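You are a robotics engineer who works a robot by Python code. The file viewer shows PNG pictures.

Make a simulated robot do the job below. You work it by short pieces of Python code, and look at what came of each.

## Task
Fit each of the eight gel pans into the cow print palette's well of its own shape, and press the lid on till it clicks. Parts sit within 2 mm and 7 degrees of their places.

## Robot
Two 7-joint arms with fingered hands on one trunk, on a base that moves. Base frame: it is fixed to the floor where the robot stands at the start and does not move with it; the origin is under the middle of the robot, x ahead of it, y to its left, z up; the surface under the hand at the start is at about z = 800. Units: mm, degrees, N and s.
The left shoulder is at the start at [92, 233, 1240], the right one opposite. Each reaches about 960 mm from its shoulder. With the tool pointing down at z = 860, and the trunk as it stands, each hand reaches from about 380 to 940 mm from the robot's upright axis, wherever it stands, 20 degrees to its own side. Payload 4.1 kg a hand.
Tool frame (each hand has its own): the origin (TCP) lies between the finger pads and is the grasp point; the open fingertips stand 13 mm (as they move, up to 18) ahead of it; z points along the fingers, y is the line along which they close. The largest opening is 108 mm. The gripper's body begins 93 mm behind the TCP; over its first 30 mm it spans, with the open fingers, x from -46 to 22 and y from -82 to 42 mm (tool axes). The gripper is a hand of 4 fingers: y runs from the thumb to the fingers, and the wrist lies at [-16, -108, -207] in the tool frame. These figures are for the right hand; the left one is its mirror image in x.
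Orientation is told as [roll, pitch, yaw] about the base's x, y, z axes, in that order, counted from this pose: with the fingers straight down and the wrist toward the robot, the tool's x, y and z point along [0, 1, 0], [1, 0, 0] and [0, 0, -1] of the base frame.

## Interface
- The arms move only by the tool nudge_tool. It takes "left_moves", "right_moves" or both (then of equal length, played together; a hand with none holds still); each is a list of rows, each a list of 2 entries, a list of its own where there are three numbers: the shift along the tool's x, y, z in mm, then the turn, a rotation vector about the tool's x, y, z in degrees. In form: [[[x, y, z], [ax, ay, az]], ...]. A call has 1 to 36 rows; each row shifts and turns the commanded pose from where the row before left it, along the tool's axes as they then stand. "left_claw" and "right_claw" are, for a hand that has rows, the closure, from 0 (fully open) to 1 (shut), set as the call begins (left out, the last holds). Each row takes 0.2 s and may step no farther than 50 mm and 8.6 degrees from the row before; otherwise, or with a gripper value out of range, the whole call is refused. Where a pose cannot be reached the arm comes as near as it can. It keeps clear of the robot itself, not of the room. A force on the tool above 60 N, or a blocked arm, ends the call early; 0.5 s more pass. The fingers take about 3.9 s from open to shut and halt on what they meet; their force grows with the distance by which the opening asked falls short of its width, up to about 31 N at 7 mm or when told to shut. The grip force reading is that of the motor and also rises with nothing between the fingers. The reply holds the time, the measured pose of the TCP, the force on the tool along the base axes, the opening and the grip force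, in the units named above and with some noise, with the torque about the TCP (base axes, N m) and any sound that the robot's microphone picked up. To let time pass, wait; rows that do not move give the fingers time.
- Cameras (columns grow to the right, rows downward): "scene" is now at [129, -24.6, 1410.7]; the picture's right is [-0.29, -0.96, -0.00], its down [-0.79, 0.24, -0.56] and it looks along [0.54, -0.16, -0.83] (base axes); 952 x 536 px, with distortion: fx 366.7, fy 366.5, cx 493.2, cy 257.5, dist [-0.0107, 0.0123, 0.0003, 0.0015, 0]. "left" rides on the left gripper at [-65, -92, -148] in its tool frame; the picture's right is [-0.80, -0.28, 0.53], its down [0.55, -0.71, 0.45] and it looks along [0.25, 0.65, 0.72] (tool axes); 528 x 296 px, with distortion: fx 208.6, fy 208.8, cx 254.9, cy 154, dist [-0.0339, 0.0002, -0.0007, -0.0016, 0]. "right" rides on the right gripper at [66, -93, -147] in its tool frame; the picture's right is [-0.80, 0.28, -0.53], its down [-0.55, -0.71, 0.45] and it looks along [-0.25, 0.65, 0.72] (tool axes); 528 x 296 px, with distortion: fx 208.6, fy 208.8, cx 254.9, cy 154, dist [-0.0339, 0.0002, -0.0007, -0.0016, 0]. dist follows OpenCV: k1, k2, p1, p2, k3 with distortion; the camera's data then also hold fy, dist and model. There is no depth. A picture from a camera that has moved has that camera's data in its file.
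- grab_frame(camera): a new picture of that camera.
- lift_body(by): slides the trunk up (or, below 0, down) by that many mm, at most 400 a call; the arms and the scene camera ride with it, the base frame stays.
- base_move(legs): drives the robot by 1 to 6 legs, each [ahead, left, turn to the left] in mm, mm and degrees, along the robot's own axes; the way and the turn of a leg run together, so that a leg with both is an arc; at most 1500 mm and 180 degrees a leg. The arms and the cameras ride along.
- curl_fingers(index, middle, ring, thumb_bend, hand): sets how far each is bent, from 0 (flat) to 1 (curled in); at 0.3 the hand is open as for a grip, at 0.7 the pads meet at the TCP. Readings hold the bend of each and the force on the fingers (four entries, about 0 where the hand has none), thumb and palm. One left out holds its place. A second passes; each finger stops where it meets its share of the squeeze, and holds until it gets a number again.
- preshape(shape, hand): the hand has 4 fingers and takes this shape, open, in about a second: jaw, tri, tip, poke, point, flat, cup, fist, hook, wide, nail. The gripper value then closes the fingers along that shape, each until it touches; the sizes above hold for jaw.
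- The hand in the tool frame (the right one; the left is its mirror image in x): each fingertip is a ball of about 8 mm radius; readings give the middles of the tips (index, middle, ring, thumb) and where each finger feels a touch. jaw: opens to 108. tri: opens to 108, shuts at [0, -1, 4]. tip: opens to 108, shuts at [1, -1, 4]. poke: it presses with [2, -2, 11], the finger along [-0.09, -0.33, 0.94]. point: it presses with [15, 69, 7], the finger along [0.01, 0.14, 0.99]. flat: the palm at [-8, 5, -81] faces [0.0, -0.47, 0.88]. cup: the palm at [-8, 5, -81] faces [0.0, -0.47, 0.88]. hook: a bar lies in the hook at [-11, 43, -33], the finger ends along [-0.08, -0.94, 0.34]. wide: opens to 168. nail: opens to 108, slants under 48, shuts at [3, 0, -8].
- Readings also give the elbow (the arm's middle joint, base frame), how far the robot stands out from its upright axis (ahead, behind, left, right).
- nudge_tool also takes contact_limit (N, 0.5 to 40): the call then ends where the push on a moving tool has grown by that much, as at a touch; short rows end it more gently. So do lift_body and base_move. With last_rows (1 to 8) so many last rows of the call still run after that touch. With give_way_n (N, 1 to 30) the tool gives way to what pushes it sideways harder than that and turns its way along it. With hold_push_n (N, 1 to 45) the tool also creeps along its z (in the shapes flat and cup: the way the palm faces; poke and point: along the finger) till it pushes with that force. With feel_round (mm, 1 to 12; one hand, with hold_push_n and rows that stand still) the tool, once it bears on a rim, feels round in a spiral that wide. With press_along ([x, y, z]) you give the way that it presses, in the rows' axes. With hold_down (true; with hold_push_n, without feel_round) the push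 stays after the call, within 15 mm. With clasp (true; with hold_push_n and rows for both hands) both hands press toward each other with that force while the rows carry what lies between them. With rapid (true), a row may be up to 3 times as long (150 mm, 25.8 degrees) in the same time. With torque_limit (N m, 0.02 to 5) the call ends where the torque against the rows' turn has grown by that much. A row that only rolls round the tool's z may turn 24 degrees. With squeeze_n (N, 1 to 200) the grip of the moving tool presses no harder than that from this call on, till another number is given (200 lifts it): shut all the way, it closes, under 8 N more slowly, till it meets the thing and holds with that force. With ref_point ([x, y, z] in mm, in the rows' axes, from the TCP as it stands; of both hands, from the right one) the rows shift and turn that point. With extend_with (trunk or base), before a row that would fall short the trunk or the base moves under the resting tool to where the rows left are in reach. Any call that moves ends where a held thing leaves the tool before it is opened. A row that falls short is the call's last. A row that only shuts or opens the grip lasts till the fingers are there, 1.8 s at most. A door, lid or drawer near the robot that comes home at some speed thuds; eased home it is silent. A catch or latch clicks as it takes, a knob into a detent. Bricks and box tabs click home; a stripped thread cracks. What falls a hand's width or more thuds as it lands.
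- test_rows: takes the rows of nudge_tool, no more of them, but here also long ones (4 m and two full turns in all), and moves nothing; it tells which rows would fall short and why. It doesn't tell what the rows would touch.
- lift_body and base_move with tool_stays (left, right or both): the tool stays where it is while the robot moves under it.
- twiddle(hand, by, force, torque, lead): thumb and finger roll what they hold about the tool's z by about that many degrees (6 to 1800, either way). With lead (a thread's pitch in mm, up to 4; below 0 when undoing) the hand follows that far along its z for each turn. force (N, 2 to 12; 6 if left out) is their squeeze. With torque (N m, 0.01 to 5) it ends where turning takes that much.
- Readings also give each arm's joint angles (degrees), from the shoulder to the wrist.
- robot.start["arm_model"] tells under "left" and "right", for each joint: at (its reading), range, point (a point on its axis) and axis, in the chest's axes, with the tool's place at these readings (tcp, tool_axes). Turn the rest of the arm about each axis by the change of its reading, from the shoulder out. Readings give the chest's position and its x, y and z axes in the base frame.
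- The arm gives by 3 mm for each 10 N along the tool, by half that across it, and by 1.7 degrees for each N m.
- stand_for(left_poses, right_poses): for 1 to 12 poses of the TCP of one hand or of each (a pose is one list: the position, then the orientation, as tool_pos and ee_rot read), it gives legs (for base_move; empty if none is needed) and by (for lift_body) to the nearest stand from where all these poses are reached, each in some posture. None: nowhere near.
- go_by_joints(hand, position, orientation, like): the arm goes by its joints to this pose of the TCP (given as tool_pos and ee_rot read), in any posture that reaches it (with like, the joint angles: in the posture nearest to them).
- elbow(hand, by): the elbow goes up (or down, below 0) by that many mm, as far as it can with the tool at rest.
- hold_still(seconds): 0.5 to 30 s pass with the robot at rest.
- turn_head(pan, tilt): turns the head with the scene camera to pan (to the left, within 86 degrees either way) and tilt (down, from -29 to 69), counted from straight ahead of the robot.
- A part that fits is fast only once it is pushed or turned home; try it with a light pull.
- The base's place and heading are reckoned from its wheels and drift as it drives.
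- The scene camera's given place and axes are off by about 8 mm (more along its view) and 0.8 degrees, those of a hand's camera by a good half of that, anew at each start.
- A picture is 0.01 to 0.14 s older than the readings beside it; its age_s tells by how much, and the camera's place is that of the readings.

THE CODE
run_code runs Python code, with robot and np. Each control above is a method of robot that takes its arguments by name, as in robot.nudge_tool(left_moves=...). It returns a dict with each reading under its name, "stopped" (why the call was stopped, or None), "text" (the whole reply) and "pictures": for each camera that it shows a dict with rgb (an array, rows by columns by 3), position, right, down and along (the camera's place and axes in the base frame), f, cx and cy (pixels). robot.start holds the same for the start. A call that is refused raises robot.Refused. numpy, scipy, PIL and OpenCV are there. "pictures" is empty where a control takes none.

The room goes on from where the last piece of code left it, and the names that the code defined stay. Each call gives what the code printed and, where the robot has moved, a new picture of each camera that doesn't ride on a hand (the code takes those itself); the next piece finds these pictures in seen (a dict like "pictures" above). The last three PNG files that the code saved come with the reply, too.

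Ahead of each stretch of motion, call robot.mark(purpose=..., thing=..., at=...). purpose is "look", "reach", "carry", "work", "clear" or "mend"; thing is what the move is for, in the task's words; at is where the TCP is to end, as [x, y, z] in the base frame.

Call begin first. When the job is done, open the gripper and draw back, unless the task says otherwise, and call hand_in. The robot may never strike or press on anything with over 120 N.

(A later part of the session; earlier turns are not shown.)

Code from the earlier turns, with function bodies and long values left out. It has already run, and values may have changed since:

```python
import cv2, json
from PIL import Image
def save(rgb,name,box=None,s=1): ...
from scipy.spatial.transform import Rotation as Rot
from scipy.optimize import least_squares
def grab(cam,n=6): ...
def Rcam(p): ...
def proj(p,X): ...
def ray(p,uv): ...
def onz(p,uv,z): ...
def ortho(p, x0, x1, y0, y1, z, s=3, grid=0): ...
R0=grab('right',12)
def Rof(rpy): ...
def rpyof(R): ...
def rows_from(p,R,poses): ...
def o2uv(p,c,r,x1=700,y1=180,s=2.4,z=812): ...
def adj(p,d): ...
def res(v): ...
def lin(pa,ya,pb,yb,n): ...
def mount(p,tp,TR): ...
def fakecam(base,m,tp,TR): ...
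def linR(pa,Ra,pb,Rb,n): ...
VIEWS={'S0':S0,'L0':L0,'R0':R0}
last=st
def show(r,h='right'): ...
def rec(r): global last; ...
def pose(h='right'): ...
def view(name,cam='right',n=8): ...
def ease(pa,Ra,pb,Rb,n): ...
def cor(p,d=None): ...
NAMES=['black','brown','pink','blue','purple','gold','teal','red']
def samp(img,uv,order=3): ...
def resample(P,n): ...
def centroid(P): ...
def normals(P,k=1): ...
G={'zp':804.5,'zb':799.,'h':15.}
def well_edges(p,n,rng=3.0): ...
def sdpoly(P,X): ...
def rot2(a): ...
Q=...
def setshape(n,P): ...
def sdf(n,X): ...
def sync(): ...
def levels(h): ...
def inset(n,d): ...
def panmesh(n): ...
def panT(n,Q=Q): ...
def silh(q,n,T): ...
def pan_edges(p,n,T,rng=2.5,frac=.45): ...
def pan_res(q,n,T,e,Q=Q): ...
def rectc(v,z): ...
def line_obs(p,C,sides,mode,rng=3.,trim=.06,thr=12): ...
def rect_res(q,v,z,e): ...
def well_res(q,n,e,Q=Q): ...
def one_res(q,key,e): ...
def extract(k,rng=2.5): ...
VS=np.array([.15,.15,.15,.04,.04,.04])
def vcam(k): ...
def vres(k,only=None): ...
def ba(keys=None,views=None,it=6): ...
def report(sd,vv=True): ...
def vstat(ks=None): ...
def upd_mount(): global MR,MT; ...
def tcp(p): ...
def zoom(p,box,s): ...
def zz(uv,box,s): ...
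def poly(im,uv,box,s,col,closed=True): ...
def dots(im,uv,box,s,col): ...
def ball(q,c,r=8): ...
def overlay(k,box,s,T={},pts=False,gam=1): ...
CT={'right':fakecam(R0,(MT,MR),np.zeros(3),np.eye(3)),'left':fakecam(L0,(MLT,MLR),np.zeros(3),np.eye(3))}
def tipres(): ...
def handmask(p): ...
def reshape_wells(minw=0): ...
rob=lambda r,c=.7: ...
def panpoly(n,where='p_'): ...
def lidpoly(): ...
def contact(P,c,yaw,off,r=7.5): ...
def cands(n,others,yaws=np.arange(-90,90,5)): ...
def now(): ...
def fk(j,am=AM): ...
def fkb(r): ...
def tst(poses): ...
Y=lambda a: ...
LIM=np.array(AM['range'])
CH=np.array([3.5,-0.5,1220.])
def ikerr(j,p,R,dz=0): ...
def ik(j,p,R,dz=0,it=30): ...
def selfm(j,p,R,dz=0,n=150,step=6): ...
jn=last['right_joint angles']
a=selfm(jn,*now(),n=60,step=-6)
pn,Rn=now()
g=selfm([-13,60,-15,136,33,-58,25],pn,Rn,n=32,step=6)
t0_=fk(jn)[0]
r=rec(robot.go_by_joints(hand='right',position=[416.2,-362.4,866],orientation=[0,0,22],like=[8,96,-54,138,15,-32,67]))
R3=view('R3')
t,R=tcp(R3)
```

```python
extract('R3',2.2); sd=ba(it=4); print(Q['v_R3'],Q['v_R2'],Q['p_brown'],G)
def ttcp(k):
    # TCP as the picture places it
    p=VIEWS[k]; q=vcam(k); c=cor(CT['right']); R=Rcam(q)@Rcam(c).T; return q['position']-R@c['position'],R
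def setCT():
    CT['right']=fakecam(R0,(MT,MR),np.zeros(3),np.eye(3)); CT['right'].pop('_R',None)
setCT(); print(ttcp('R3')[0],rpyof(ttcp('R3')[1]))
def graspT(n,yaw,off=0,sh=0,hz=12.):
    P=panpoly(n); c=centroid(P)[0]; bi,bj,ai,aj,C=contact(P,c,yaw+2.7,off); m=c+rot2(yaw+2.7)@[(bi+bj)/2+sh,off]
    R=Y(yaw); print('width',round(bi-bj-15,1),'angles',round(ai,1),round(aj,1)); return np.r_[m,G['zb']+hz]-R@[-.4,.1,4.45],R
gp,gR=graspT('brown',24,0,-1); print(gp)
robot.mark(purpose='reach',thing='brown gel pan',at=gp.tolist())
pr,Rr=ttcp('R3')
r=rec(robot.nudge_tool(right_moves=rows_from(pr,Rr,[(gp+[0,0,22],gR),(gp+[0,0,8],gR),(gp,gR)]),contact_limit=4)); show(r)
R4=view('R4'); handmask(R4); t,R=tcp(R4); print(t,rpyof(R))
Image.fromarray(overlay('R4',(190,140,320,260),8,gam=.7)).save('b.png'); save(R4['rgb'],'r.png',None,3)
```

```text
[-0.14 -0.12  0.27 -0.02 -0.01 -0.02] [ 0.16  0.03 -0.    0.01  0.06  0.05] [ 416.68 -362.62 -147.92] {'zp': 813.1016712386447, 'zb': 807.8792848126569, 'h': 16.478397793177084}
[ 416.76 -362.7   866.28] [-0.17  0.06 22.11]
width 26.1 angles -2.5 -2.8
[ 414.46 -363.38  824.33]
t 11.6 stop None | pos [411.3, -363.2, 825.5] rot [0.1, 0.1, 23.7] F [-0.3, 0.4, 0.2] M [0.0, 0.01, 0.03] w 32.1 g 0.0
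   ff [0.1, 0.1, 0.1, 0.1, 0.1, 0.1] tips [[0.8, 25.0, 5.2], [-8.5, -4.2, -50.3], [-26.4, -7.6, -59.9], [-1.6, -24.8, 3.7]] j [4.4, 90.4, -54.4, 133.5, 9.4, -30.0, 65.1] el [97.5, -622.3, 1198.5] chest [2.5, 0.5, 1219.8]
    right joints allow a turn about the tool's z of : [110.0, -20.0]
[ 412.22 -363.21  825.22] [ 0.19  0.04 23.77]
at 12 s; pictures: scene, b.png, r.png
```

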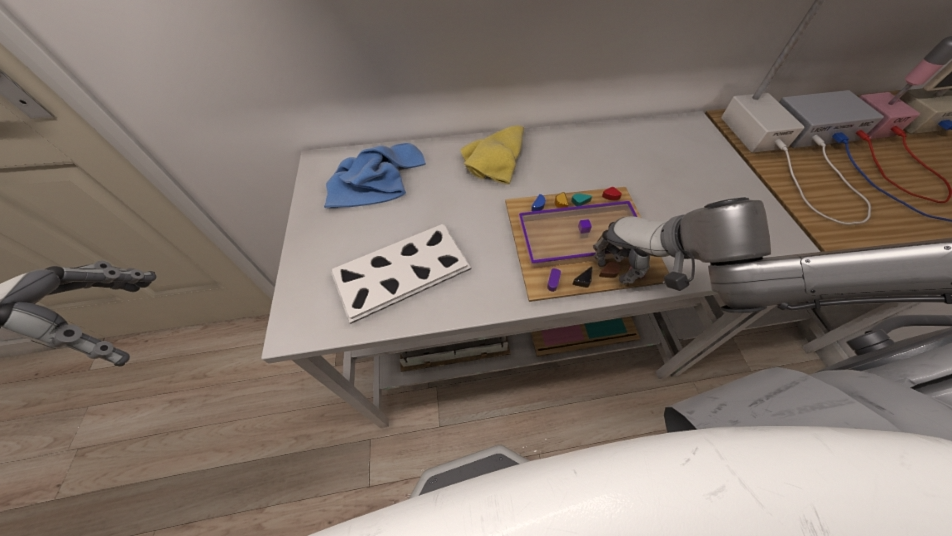

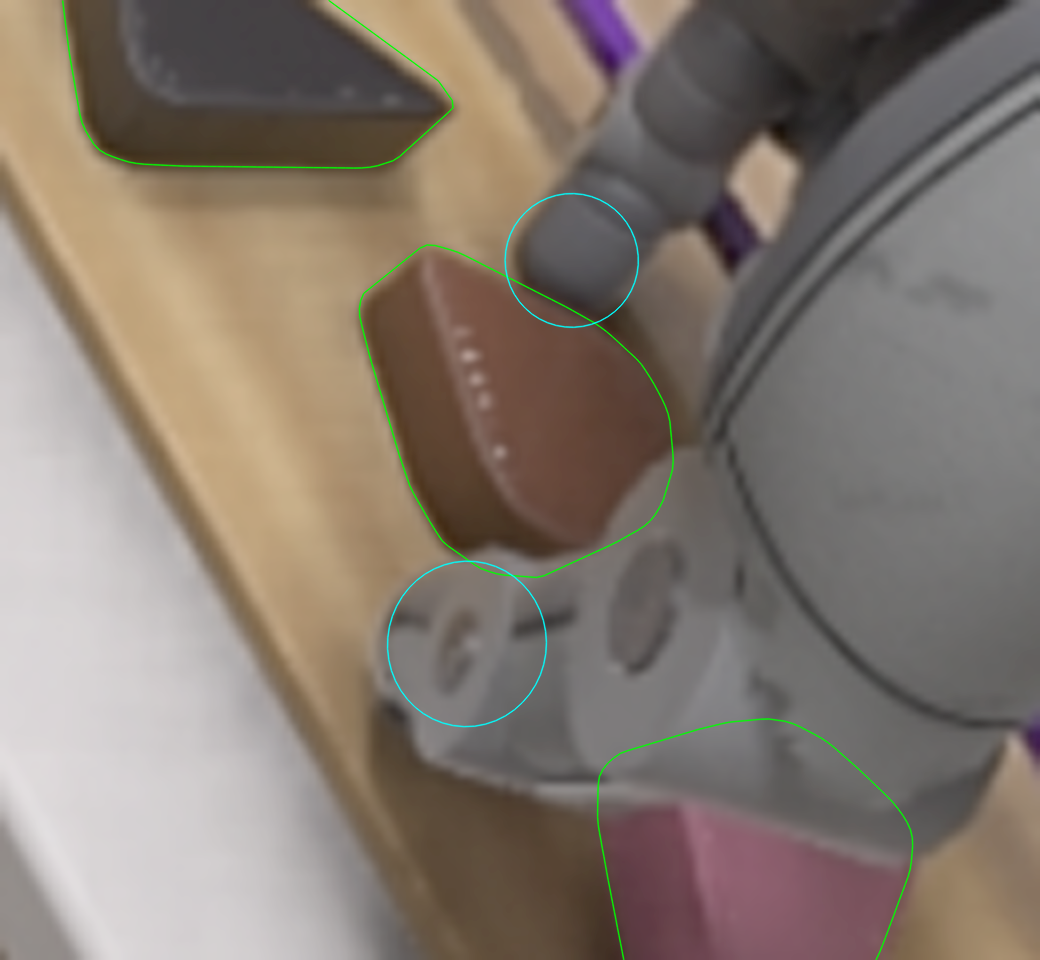

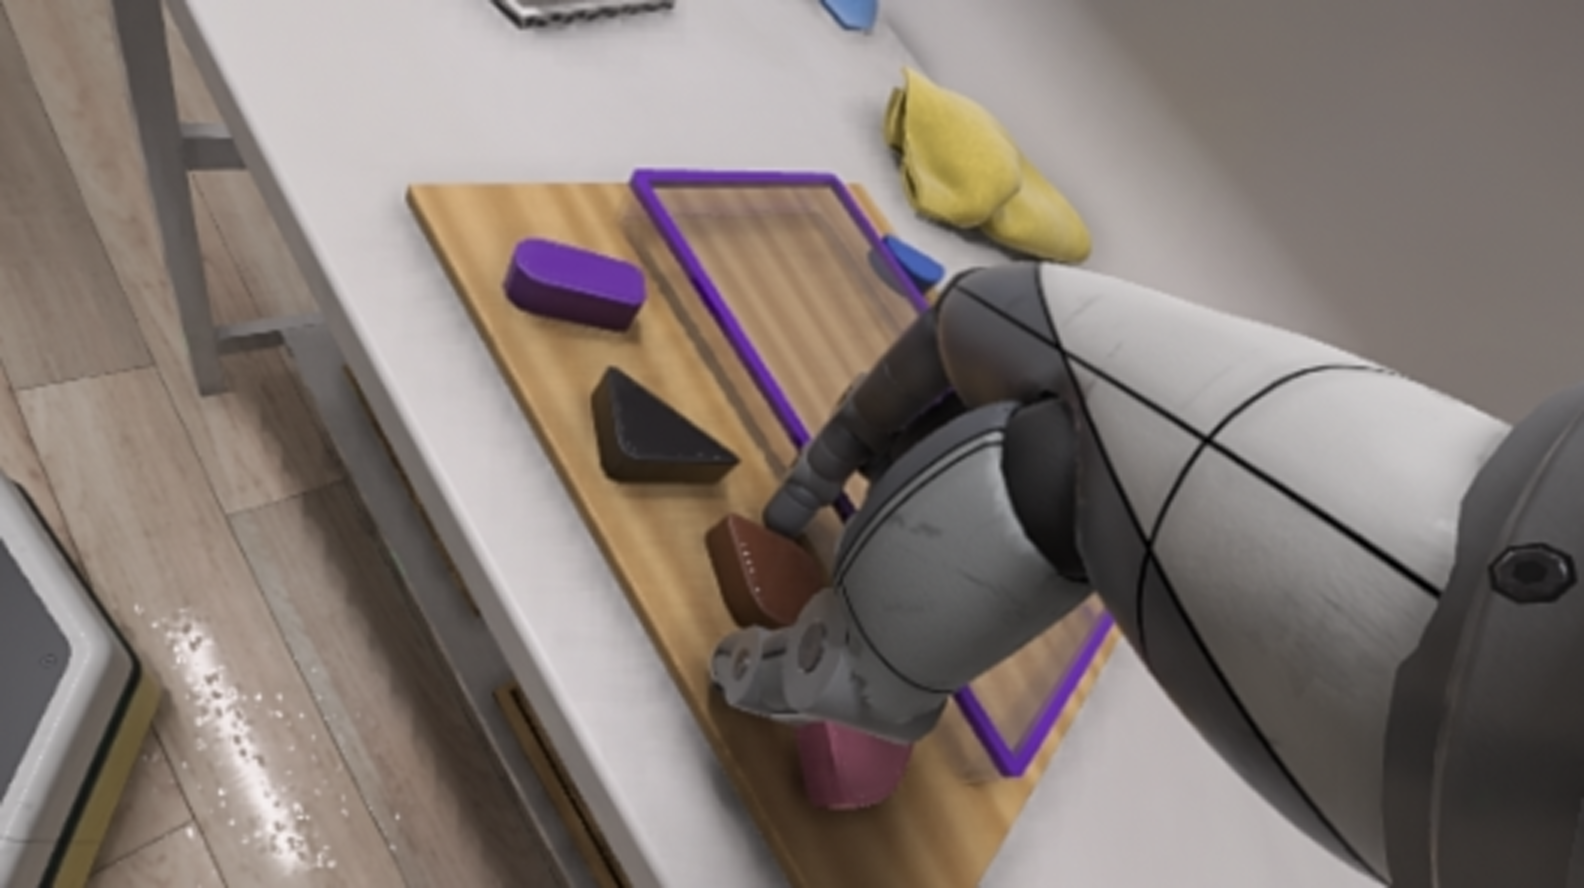

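```python
CMD=[np.array([416.2,-362.4,866.]),Y(22)]
def apply_rows(rows):
    for s,a in rows: CMD[0]=CMD[0]+CMD[1]@s; CMD[1]=CMD[1]@Rot.from_rotvec(np.radians(a)).as_matrix()
apply_rows(rows_from(pr,Rr,[(gp,gR)]))
TRK=[]
def go(poses,frm=None,**kw):
    pr,Rr=frm or now(); rows=rows_from(pr,Rr,poses); j0=last['right_joint angles']
    r=rec(robot.nudge_tool(right_moves=rows,**kw)); show(r); apply_rows(rows)
    p=robot.grab_frame(camera='right')['pictures']['right']; t,R=tcp(p)
    TRK.append((CMD[0].copy(),rpyof(CMD[1]),t,rpyof(R),j0,r['right_joint angles']))
    print('   at',t,rpyof(R),'miss',t-poses[-1][0],'vs cmd',t-CMD[0],rpyof(R)-rpyof(CMD[1])); return r
extract('R4',2.2); sd=ba(it=4); print(Q['v_R4'],Q['p_brown'],G); upd_mount(); setCT()
gp,gR=graspT('brown',24,0,0)
r=go([(gp,gR)]*4,frm=ttcp('R4'),right_claw=1,squeeze_n=8)
R5=view('R5'); handmask(R5)
Image.fromarray(overlay('R5',(190,140,320,260),8,gam=.7)).save('b.png')
```

```text
[-0.04 -0.19  0.31  0.02 -0.01  0.03] [ 416.87 -362.95 -147.86] {'zp': 812.9864585946987, 'zb': 807.8589508543912, 'h': 16.339985244409927}
width 26.2 angles -2.4 -2.9
t 12.9 stop None | pos [416.0, -363.6, 825.0] rot [0.0, 0.1, 24.2] F [-0.8, -1.1, 0.6] M [0.0, -0.02, 0.03] w 22.0 g 8.4
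   ff [7.5, 0.1, 0.0, 0.0, 7.5, 0.1] tips [[0.0, 18.1, 4.0], [-8.8, -4.3, -56.1], [-26.9, -6.9, -64.6], [-1.1, -20.3, 2.5]] j [5.5, 90.2, -55.0, 133.0, 10.5, -29.7, 63.9] el [105.3, -621.4, 1200.1] chest [2.5, 0.6, 1219.7]
    left_mean force : [-0.23, -0.19, 0.13]
    right_mean force : [-0.04, -0.22, 0.18]
    right_touch : [[-0.5, 13.1, 3.8], None, None, [-0.9, -13.7, 2.8]]
    right joints allow a turn about the tool's z of : [110.0, -20.0]
   at [ 416.67 -361.94  823.34] [ 0.19  0.1  24.22] miss [ 1.12  1.32 -0.97] vs cmd [-0.36  1.28  0.05] [0.23 0.2  0.09]
at 13 s; pictures: scene, b.png
```

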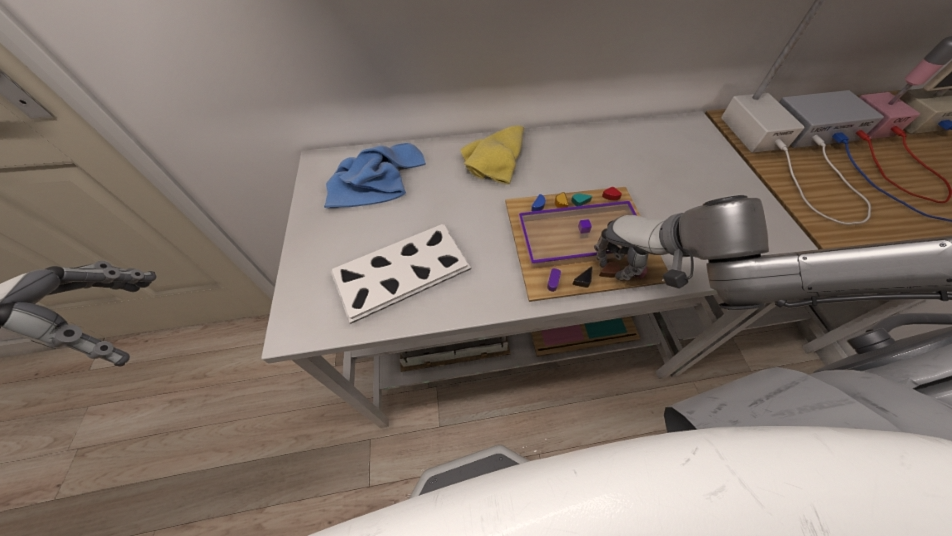

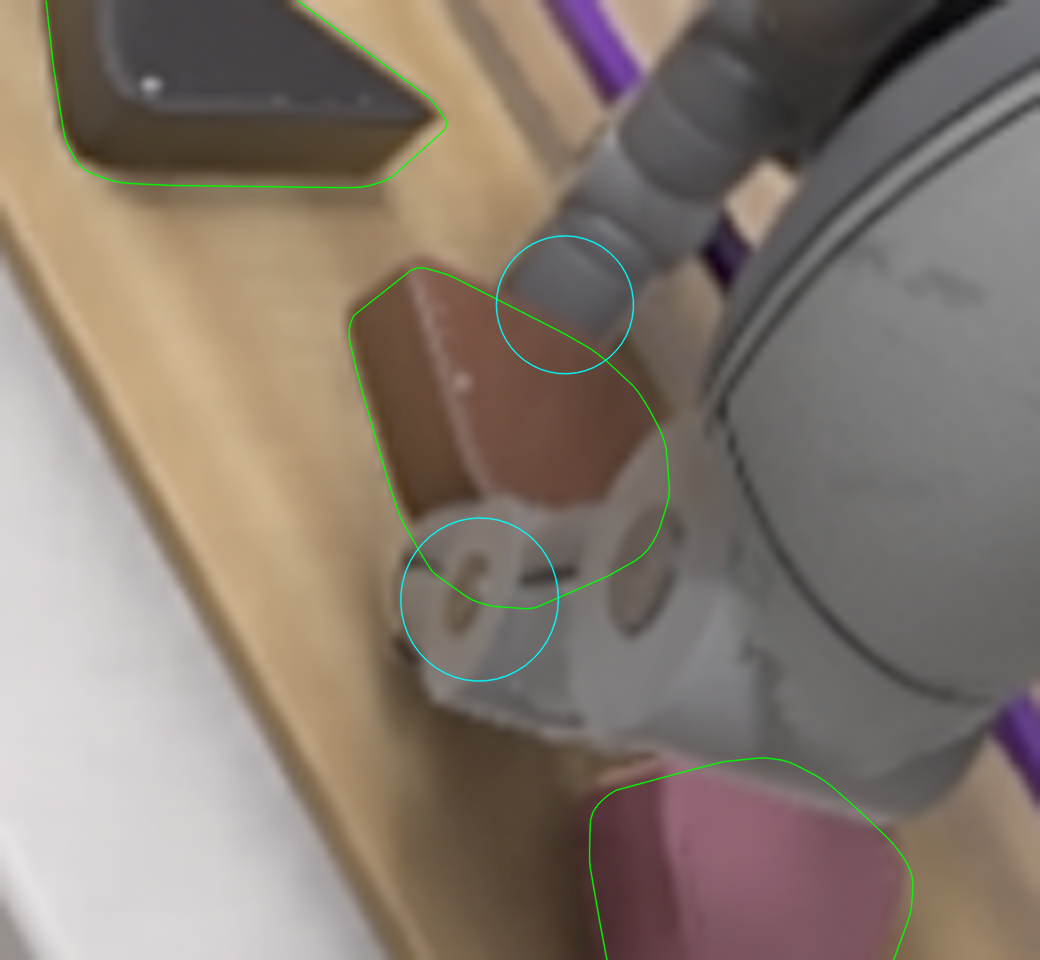

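```python
VS[:]=[.6,.6,.6,.13,.13,.13]
ONB=[n for n in NAMES if n!='brown']; EMPTY=list(NAMES)
R5['pans']=list(ONB); extract('R5',3); sd=ba(it=5)
for k in VIEWS: extract(k,2.2)
sd=ba(it=5); report(sd); upd_mount(); setCT()
for k in('R0','R1','R2','R3','R4','R5'):
    p=VIEWS[k]; a=ttcp(k); b=tcp(p); print(k,'vis',a[0],rpyof(a[1]),'cam',b[0],rpyof(b[1]),'read',p['read']['right_tool_pos'],p['read']['right_ee_rot'],p['age_s'])
print(CMD[0],rpyof(CMD[1]))
Image.fromarray(overlay('R5',(160,70,320,280),5,gam=.7)).save('b.png')
```

```text
scene [ 0.97  7.3  10.25  0.59  1.35  0.44] ± [0.99 0.76 1.3  0.09 0.1  0.09]
left [ 0.45 -3.82 -2.6  -0.27  0.38  0.05] ± [0.64 0.54 1.35 0.09 0.1  0.09]
right [-2.44  3.34  1.7  -0.33  0.23  0.16] ± [0.37 0.38 1.22 0.07 0.07 0.07]
zp [811.8] ± [0.96]
zb [806.94] ± [0.98]
h [16.34] ± [0.12]
cl [0.62] ± [0.06]
sc [1.] ± [0.]
eb_scene [0.16] ± [0.02]
eb_left [0.16] ± [0.03]
eb_right [0.25] ± [0.03]
w_black [555.52 110.06  -0.22] ± [0.98 0.54 0.29]
w_brown [569.92  52.08   0.25] ± [0.96 0.5  0.43]
w_pink [581.27  -6.88   0.05] ± [0.95 0.47 0.62]
w_blue [593.06 -61.99  -0.29] ± [0.94 0.44 0.39]
w_purple [500.7   96.51  -0.45] ± [0.96 0.53 0.3 ]
w_gold [511.95  40.5   -0.26] ± [0.94 0.49 0.36]
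w_teal [523.95 -19.28  -0.32] ± [0.93 0.45 0.3 ]
w_red [534.14 -73.32   0.39] ± [0.92 0.42 0.34]
p_black [ 415.3  -307.3    55.21] ± [0.87 0.39 0.19]
p_brown [ 416.27 -362.18 -148.44] ± [0.88 0.41 0.39]
p_pink [ 403.22 -415.08 -146.36] ± [0.9  0.44 0.65]
p_blue [ 618.06 -297.25   -3.3 ] ± [0.96 0.42 0.49]
p_purple [ 430.   -251.53  174.12] ± [0.87 0.38 0.29]
p_gold [ 610.91 -347.07  136.84] ± [0.98 0.45 0.9 ]
p_teal [ 601.89 -389.4  -137.92] ± [0.97 0.48 0.9 ]
p_red [ 596.85 -463.53  174.04] ± [0.99 0.53 1.21]
lid [ 513.24 -350.15   -8.97  120.17  236.61  828.62] ± [0.91 0.4  0.07 0.18 0.32 0.97]
board [ 511.35 -353.05   -9.06  254.93  279.19] ± [0.92 0.41 0.09 0.38 0.41]
v_S0 [-0.04 -0.01 -0.1   0.01  0.04  0.01] ± [0.52 0.5  0.39 0.08 0.08 0.08]
v_L0 [ 0.11 -0.18 -0.93 -0.04  0.21 -0.03] ± [0.47 0.47 0.47 0.08 0.09 0.08]
v_R0 [ 0.68  0.41 -0.88 -0.   -0.03 -0.01] ± [0.46 0.49 0.4  0.07 0.07 0.06]
v_R1 [-0.71  0.22 -0.54  0.07 -0.1  -0.06] ± [0.36 0.37 0.3  0.06 0.07 0.06]
v_L1 [ 0.71 -0.66  0.21  0.15  0.07 -0.01] ± [0.42 0.45 0.46 0.09 0.08 0.08]
v_S1 [-0.01 -0.16  0.02 -0.    0.04  0.01] ± [0.52 0.5  0.38 0.08 0.08 0.08]
v_R2 [-0.31 -0.04  0.24  0.03  0.02  0.04] ± [0.33 0.3  0.28 0.06 0.07 0.06]
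v_L2 [-0.34 -1.17  0.75  0.18 -0.12  0.08] ± [0.53 0.49 0.53 0.09 0.08 0.08]
v_S2 [0.06 0.28 0.13 0.03 0.02 0.01] ± [0.53 0.52 0.4  0.08 0.08 0.08]
v_R3 [-0.81 -0.44  0.6  -0.04 -0.02 -0.04] ± [0.33 0.3  0.28 0.06 0.07 0.06]
v_R4 [-0.58 -0.69  1.01 -0.03 -0.05  0.07] ± [0.33 0.32 0.28 0.07 0.07 0.07]
v_R5 [ 0.37  0.49 -0.26 -0.06 -0.01  0.04] ± [0.33 0.32 0.28 0.07 0.07 0.07]
R0 vis [ 494.66 -473.01 1109.89] [0.07 0.06 0.04] cam [ 495.35 -472.52 1109.12] [0.05 0.04 0.03] read [496.2, -473.6, 1108.9] [0.2, 0.1, 0.0] 0.032
R1 vis [ 467.37 -398.81  999.77] [-0.25  0.12 12.04] cam [ 468.15 -399.58  999.94] [-0.3   0.1  11.92] read [468.0, -398.6, 999.2] [-0.3, 0.0, 12.0] 0.047
R2 vis [ 415.21 -360.57  870.14] [ 0.11  0.16 21.84] cam [ 415.12 -360.84  870.41] [ 0.09  0.21 21.87] read [414.0, -362.0, 870.3] [0.1, 0.2, 21.9] 0.029
R3 vis [ 416.57 -362.26  865.99] [-0.23  0.1  22.11] cam [ 416.49 -363.05  866.71] [-0.2   0.05 22.09] read [416.3, -362.8, 866.8] [-0.3, 0.0, 22.1] 0.05
R4 vis [ 412.56 -362.44  824.54] [ 0.21  0.08 23.71] cam [ 412.07 -363.42  825.41] [ 0.14  0.05 23.75] read [411.3, -363.2, 825.5] [0.1, 0.1, 23.7] 0.02
R5 vis [ 416.31 -362.87  823.58] [ 0.18  0.14 24.16] cam [ 416.62 -362.12  823.5 ] [ 0.17  0.1  24.22] read [416.0, -363.6, 825.0] [0.0, 0.1, 24.2] 0.035
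[ 417.03 -363.22  823.29] [-0.04 -0.1  24.13]
at 13 s; pictures: b.png
```

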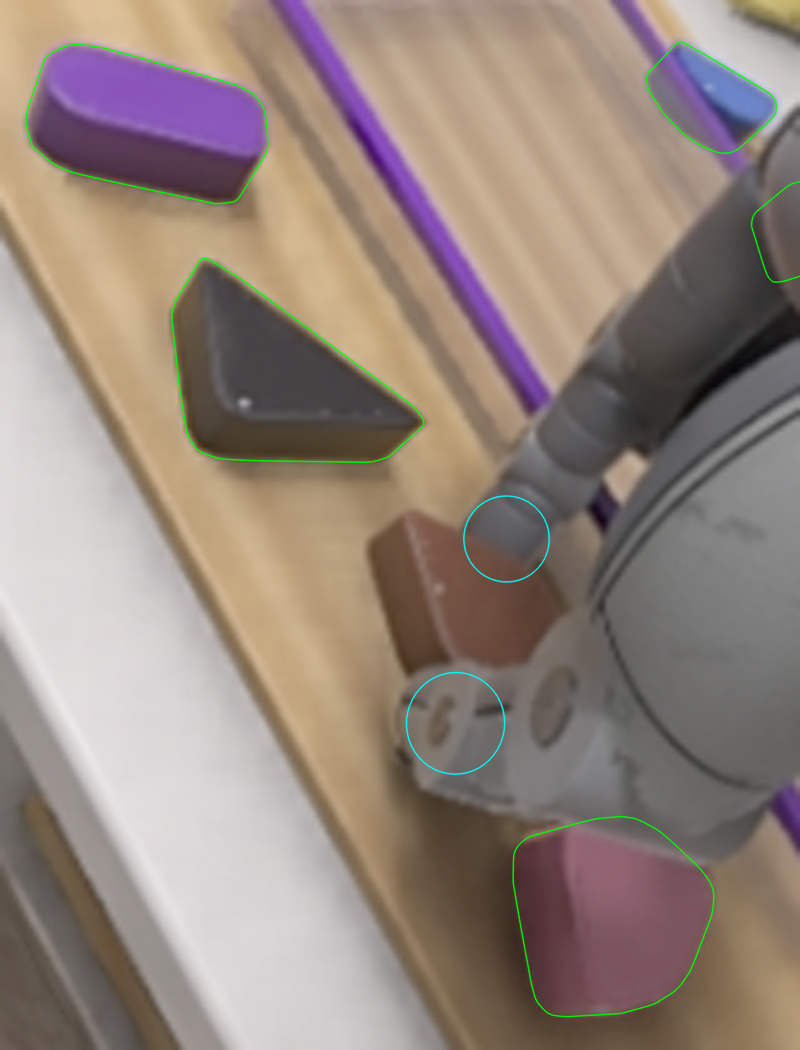

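```python
VS[:]=[.6,.6,.6,.06,.06,.06]
def look(name,cam='right',n=8,rng=4,loc=True):
    p=view(name,cam,n); handmask(p); p['pans']=list(ONB); p['wells']=list(EMPTY); p['lidhome']=LIDHOME
    if cam=='right' and HELD:
        u=silh(cor(CT['right']),HELD['n'],HELD['T']); m=np.zeros_like(p['occ']); cv2.fillPoly(m,[u.round().astype(np.int32)],1); p['occ']|=cv2.dilate(m,np.ones((9,9),np.uint8))
    if loc:
        for g in (rng,2.2): extract(name,g); sd=ba(['v_'+name],[name],6)
        if cam=='right':
            t,R=ttcp(name); print(name,'tcp',t,rpyof(R),'vs cmd',t-CMD[0],rpyof(R)-rpyof(CMD[1]),'v',Q['v_'+name],'sd',sd['v_'+name][:3])
    return p
LIDHOME=True; HELD={}
def moveT(T,v,piv):
    M=Rot.from_rotvec(np.radians(v[3:6])).as_matrix(); return piv+M@(T[0]-piv)+v[:3],M@T[1]
def fitheld(k,n,T0,sig,rngs=(3,2,1.6),frac=.45):
    # pan pose in the tool frame from one picture
    p=dict(CT['right']); s=VIEWS[k]; p.update(rgb=s['rgb'],f32=s['f32'],read=s['read']); p.pop('occ2',None); p.pop('_R',None)
    tips=np.array(s['read']['right_fingertips']); c=cor(p); m=np.zeros(s['rgb'].shape[:2],np.uint8); I=lambda u:tuple(int(round(x)) for x in u)
    u=proj(c,tips[3]); cv2.line(m,I(u+[1.5,0]),(275,214),1,29); cv2.circle(m,I([273.5,u[1]-8]),13,1,-1); m[:,277:]=1; p['occ']=m
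    piv=(tips[0]+tips[3])/2; v=np.zeros(6); sig=np.array(sig,float)
    for g in rngs:
        e=pan_edges(p,n,moveT(T0,v,piv),g,frac); sc=pan_res(c,n,moveT(T0,v,piv),e)[1]
        f=least_squares(lambda v:np.r_[rob(pan_res(c,n,moveT(T0,v,piv),e)[0]/sc/.5),v/sig],v,diff_step=None,jac=lambda v:jac_(lambda v:np.r_[rob(pan_res(c,n,moveT(T0,v,piv),e)[0]/sc/.5),v/sig],v)); v=f.x
    T=moveT(T0,v,piv); sdv=np.sqrt(np.diag(np.linalg.inv(f.jac.T@f.jac))); s['he']=e
    print(k,n,'in hand: change',v,'sd',sdv,'pts',len(e),'mad',round(float(np.median(np.abs(pan_res(c,n,T,e)[0]/sc))),2)); return T
def jac_(f,v):
    r=f(v); return np.stack([(f(v+.02*e)-f(v-.02*e))/.04 for e in np.eye(len(v))],1)
def totool(H,T): return H[1].T@(T[0]-H[0]),H[1].T@T[1]
def toworld(H,T): return H[0]+H[1]@T[0],H[1]@T[1]
def heldpic(k,box=(205,150,305,245),s=10,gam=.7):
    im=overlay(k,box,s,T={HELD['n']:toworld(ttcp(k),HELD['T'])},gam=gam)
    if 'he' in VIEWS[k]: dots(im,VIEWS[k]['he'][:,:2],box,s,(255,255,0))
    return im
def placeT(dz):
    # TCP pose with the held pan level over its well, its bottom dz above the palette's top
    w=Q['w_'+HELD['n']]; Rw=Rot.from_euler('z',w[2],degrees=True).as_matrix(); R=Rw@HELD['T'][1].T
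    return np.array([w[0],w[1],G['zp']+dz])-R@HELD['T'][0],R
def yawof(R,lo=-100): return (rpyof(R)[2]-lo)%360+lo
def arc(A,B,ztop,up=18,down=0,vmax=42,wmax=8.0):
    pa,pb=A[0],B[0]; ra,rb=rpyof(A[1]),rpyof(B[1]); ra[2]=yawof(A[1]); rb[2]=yawof(B[1])
    D=np.linalg.norm((pb-pa)[:2]); L=max(D,abs(rb[2]-ra[2])*2.5,60); k=min(.45,70/L)
    cp=np.array([[0,pa[2]],[0,min(pa[2]+up,ztop)],[0,ztop],[k,ztop],[1-k,ztop],[1,ztop],[1,min(pb[2]+down,ztop)],[1,pb[2]]])
    t=np.linspace(0,1,120)[:,None]; ln=lambda a,b:a+(b-a)*t; bz=lambda a,b,c:(1-t)**2*a+2*t*(1-t)*b+t*t*c
    c=np.vstack([ln(cp[0],cp[1]),bz(*cp[1:4]),ln(cp[3],cp[4]),bz(*cp[4:7]),ln(cp[6],cp[7])])
    P=np.c_[pa[:2]+(pb-pa)[:2]*c[:,:1],c[:,1]]; E=ra+(rb-ra)*c[:,:1]
    dp=np.linalg.norm(np.diff(P,axis=0),axis=1)/vmax; de=np.linalg.norm(np.diff(E,axis=0),axis=1)/wmax
    s=np.r_[0,np.cumsum((dp**4+de**4)**.25+1e-9)]
    for n in range(2,60):
        i=np.arange(n); w=np.minimum(1,np.minimum(.25+.25*i,.25+.25*(n-1-i)))
        if w.sum()>=s[-1]: break
    ss=np.cumsum(w)/w.sum()*s[-1]; f=lambda A,x:np.array([np.interp(x,s,A[:,j]) for j in range(3)])
    return [(f(P,x),Rof(f(E,x))) for x in ss]
T=fitheld('R5','brown',totool(ttcp('R5'),panT('brown')),[1,1,.25,.5,.5,3]); HELD.update(n='brown',T=T,T0=T); print(T)
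Image.fromarray(heldpic('R5')).save('a.png')
tg=placeT(25); print(tg[0],rpyof(tg[1])); path=arc(tuple(CMD),tg,878); print(len(path)); bad=tst(path); print(bad)
if not bad:
    robot.mark(purpose='carry',thing='brown gel pan',at=placeT(-4)[0].tolist())
    r=go(path,frm=tuple(CMD))
    look('R6'); HELD['T']=fitheld('R6','brown',HELD['T0'],[.4,.4,.3,.7,2,1])
    Image.fromarray(heldpic('R6')).save('b.png'); Image.fromarray(overlay('R6',(0,0,528,296),3)).save('r.png')
```

```text
R5 brown in hand: change [-0.42  0.94 -0.01 -0.16 -0.1  -0.81] sd [0.14 0.25 0.25 0.48 0.47 0.77] pts 51 mad 0.1
(array([ 0.17,  1.24, 16.63]), array([[-0.14, -0.99,  0.  ],
       [-0.99,  0.14, -0.01],
       [ 0.  , -0.01, -1.  ]]))
[571.09  52.16 853.44] [  0.27   0.31 172.04]
23
None
t 15.8 stop stopped in row 13 (right hand): the held thing left the tool; the commanded pose is now the measured one | pos [503.8, -138.2, 876.6] rot [0.2, 0.1, 104.0] F [0.3, -0.7, -0.2] M [-0.04, 0.0, 0.05] w 8.7 g 0.1
   ff [0.0, 0.1, 0.0, 0.0, 0.1, 0.1] tips [[1.2, 13.2, 5.3], [-9.7, -5.1, -51.7], [-27.2, -8.4, -61.2], [0.6, -14.2, 3.7]] j [64.4, 62.4, -77.1, 119.6, 103.0, -48.0, -45.1] el [355.9, -508.7, 1193.2] chest [5.3, 2.3, 1220.6]
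    right joints allow a turn about the tool's z of : [130.0, -170.0]
    stopped in row 13 (right hand) : the held thing left the tool; the commanded pose is now the measured one
   at [ 502.51 -139.17  879.09] [  0.17   0.05 103.86] miss [ -68.58 -191.33   25.65] vs cmd [ -68.58 -191.33   25.65] [ -0.1   -0.26 -68.18]
R6 tcp [ 503.66 -138.22  876.  ] [  0.09   0.12 103.91] vs cmd [ -67.43 -190.38   22.56] [ -0.18  -0.19 -68.13] v [-0.91  1.38  0.77 -0.06  0.02  0.05] sd [0.29 0.22 0.18]
R6 brown in hand: change [ 0.13  0.29 -0.11 -0.13  0.92  0.31] sd [0.32 0.27 0.27 0.69 1.65 0.94] pts 11 mad 0.35
at 16 s; pictures: scene, a.png, b.png, r.png
```

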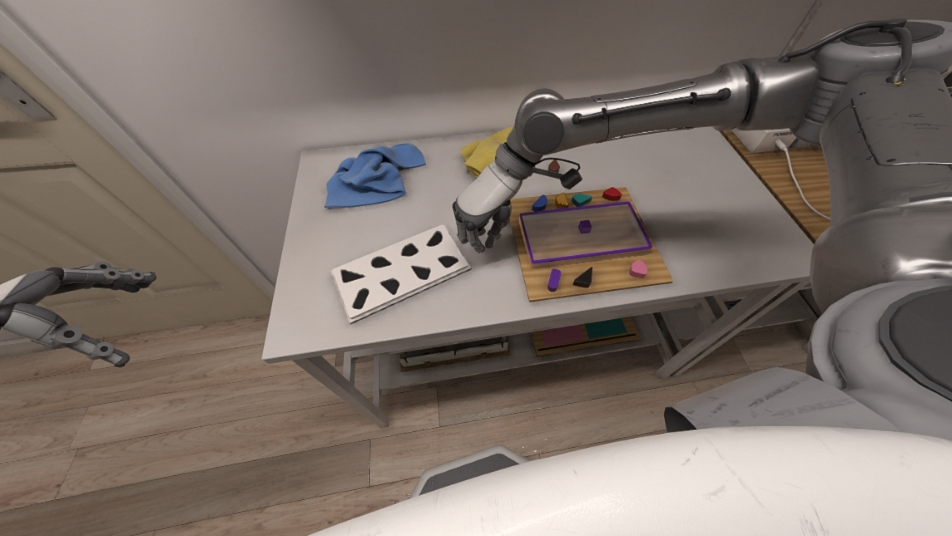

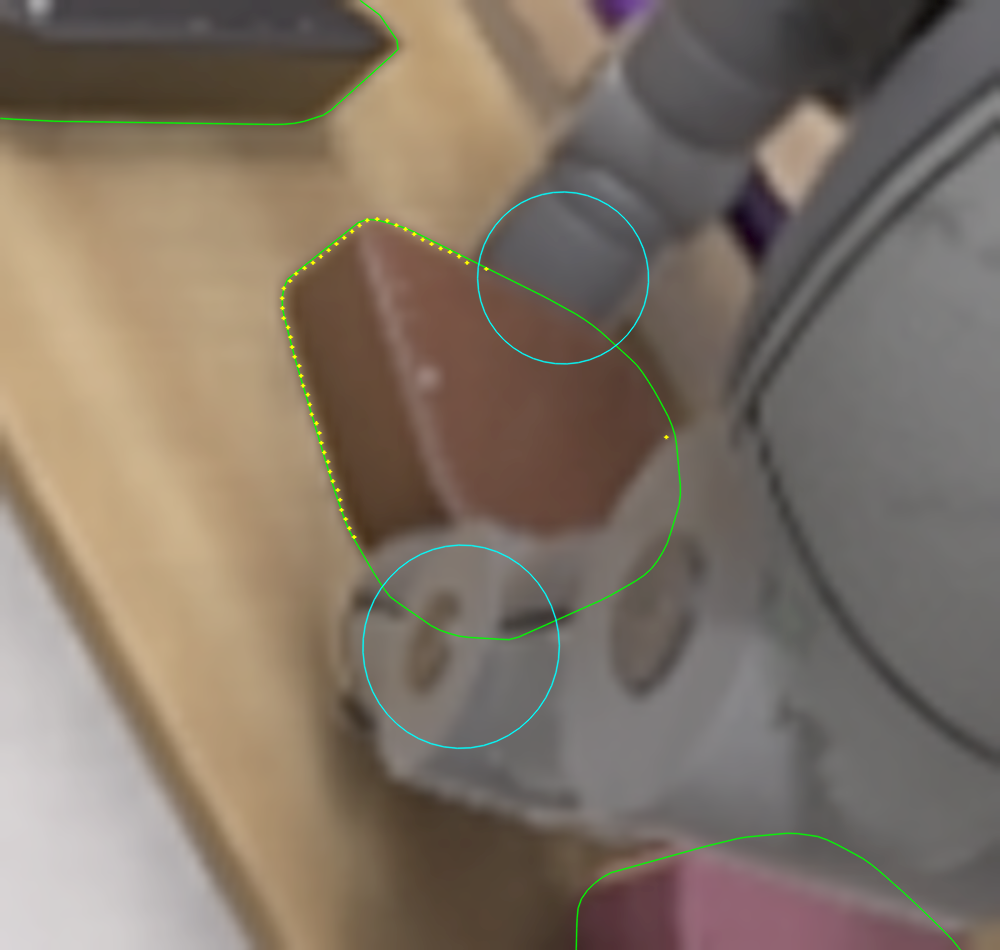

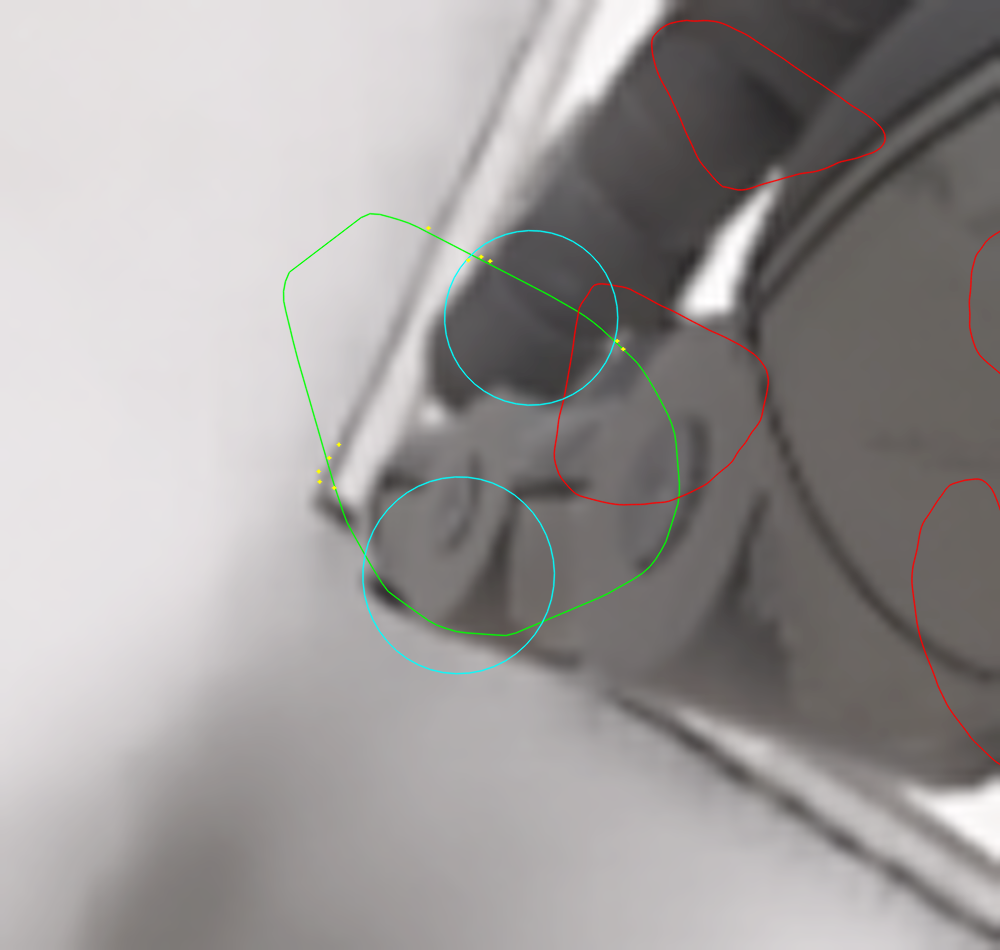

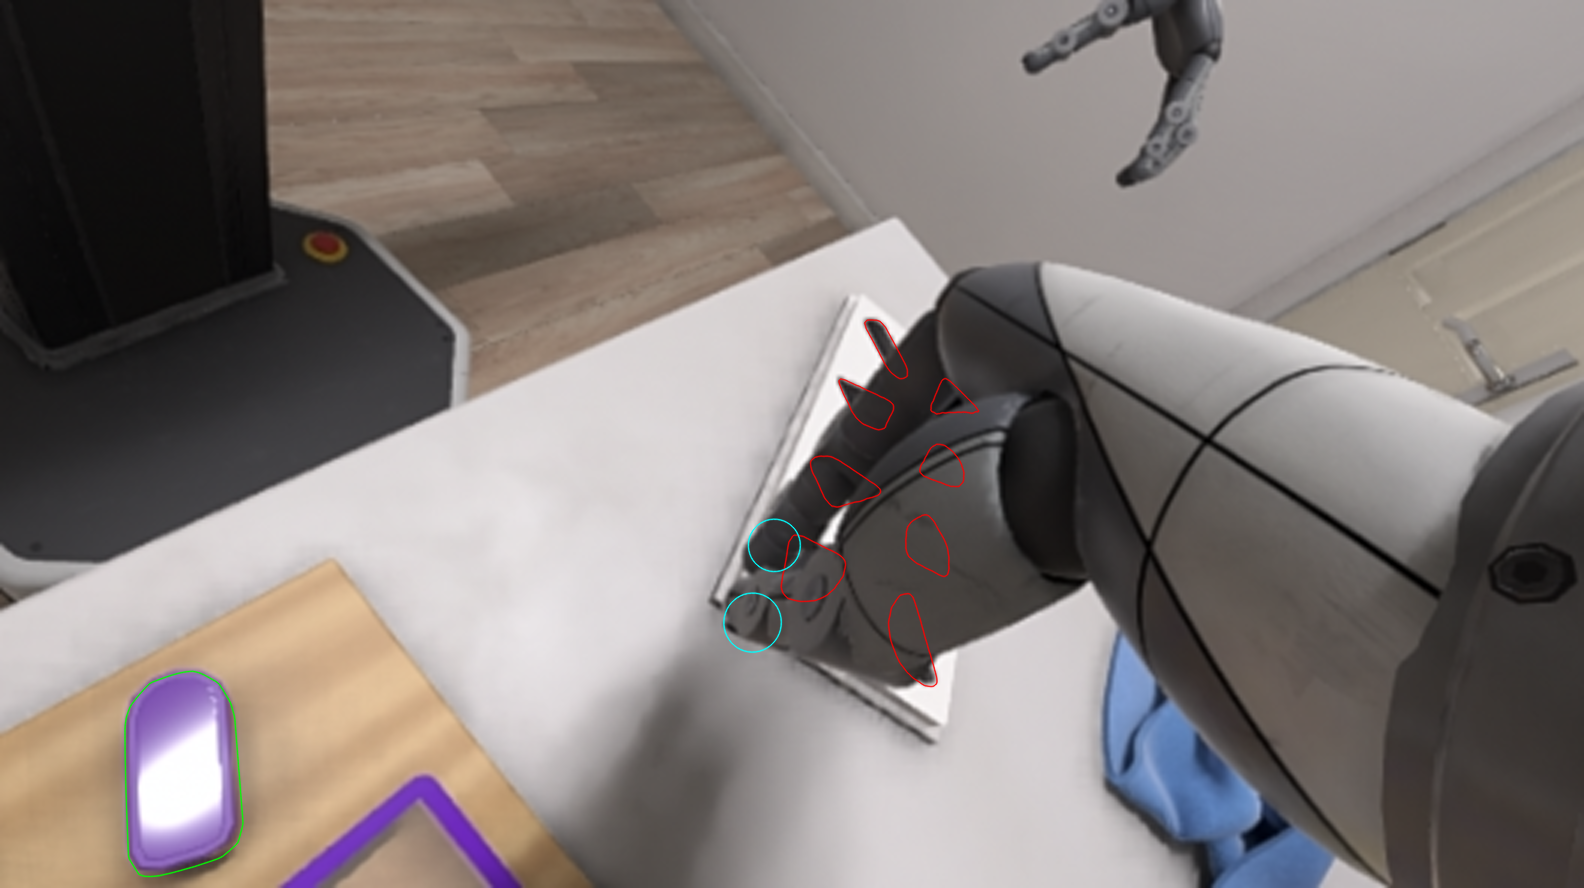

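```python
print(last['text'][-900:])
HELD.clear(); CMD[:]=list(ttcp('R6'))
S3=view('S3','scene',16); L3=view('L3','left',12)
save(S3['rgb'],'a.png',(490,130,660,300),7)
print(onz(cor(S3),[554.5,166],812))
save(L3['rgb'],'l.png',(380,30,528,140),9)
R6b=view('R6b'); save(R6b['rgb'],'r.png',None,3); VIEWS.pop('R6b');
```

```text
t_ee_rot: [0.2, 0.1, 104.0]
right_wrist_force: [0.3, -0.7, -0.2]
right_moment: [-0.04, 0.0, 0.05]
right_gripper_width: 8.7
right_grasp_force: 0.1
right_shape: tip
right_bend: [0.65, 0.93, 0.96, 0.67]
right_finger forces: [0.0, 0.1, 0.0, 0.0, 0.1, 0.1]
right_fingertips: [[1.2, 13.2, 5.3], [-9.7, -5.1, -51.7], [-27.2, -8.4, -61.2], [0.6, -14.2, 3.7]]
right_joint angles: [64.4, 62.4, -77.1, 119.6, 103.0, -48.0, -45.1]
right_elbow: [355.9, -508.7, 1193.2]
right joints allow a turn about the tool's z of: [130.0, -170.0]
trunk travel left (down, up): [-727.0, 213.0]
robot x, y, heading: [2.7, -1.1, 0.1]
stands out: [600.0, 289.0, 690.0, 581.0]
chest position: [5.3, 2.3, 1220.6]
chest axes: [[1.0, -0.0003, -0.0039], [0.0003, 1.0, -0.0017], [0.0039, 0.0017, 1.0]]
head pan, tilt: [-17.0, 55.5]
stopped in row 13 (right hand): the held thing left the tool; the commanded pose is now the measured one
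[ 722.43 -380.5   812.  ]
at 16 s; pictures: a.png, l.png, r.png
```

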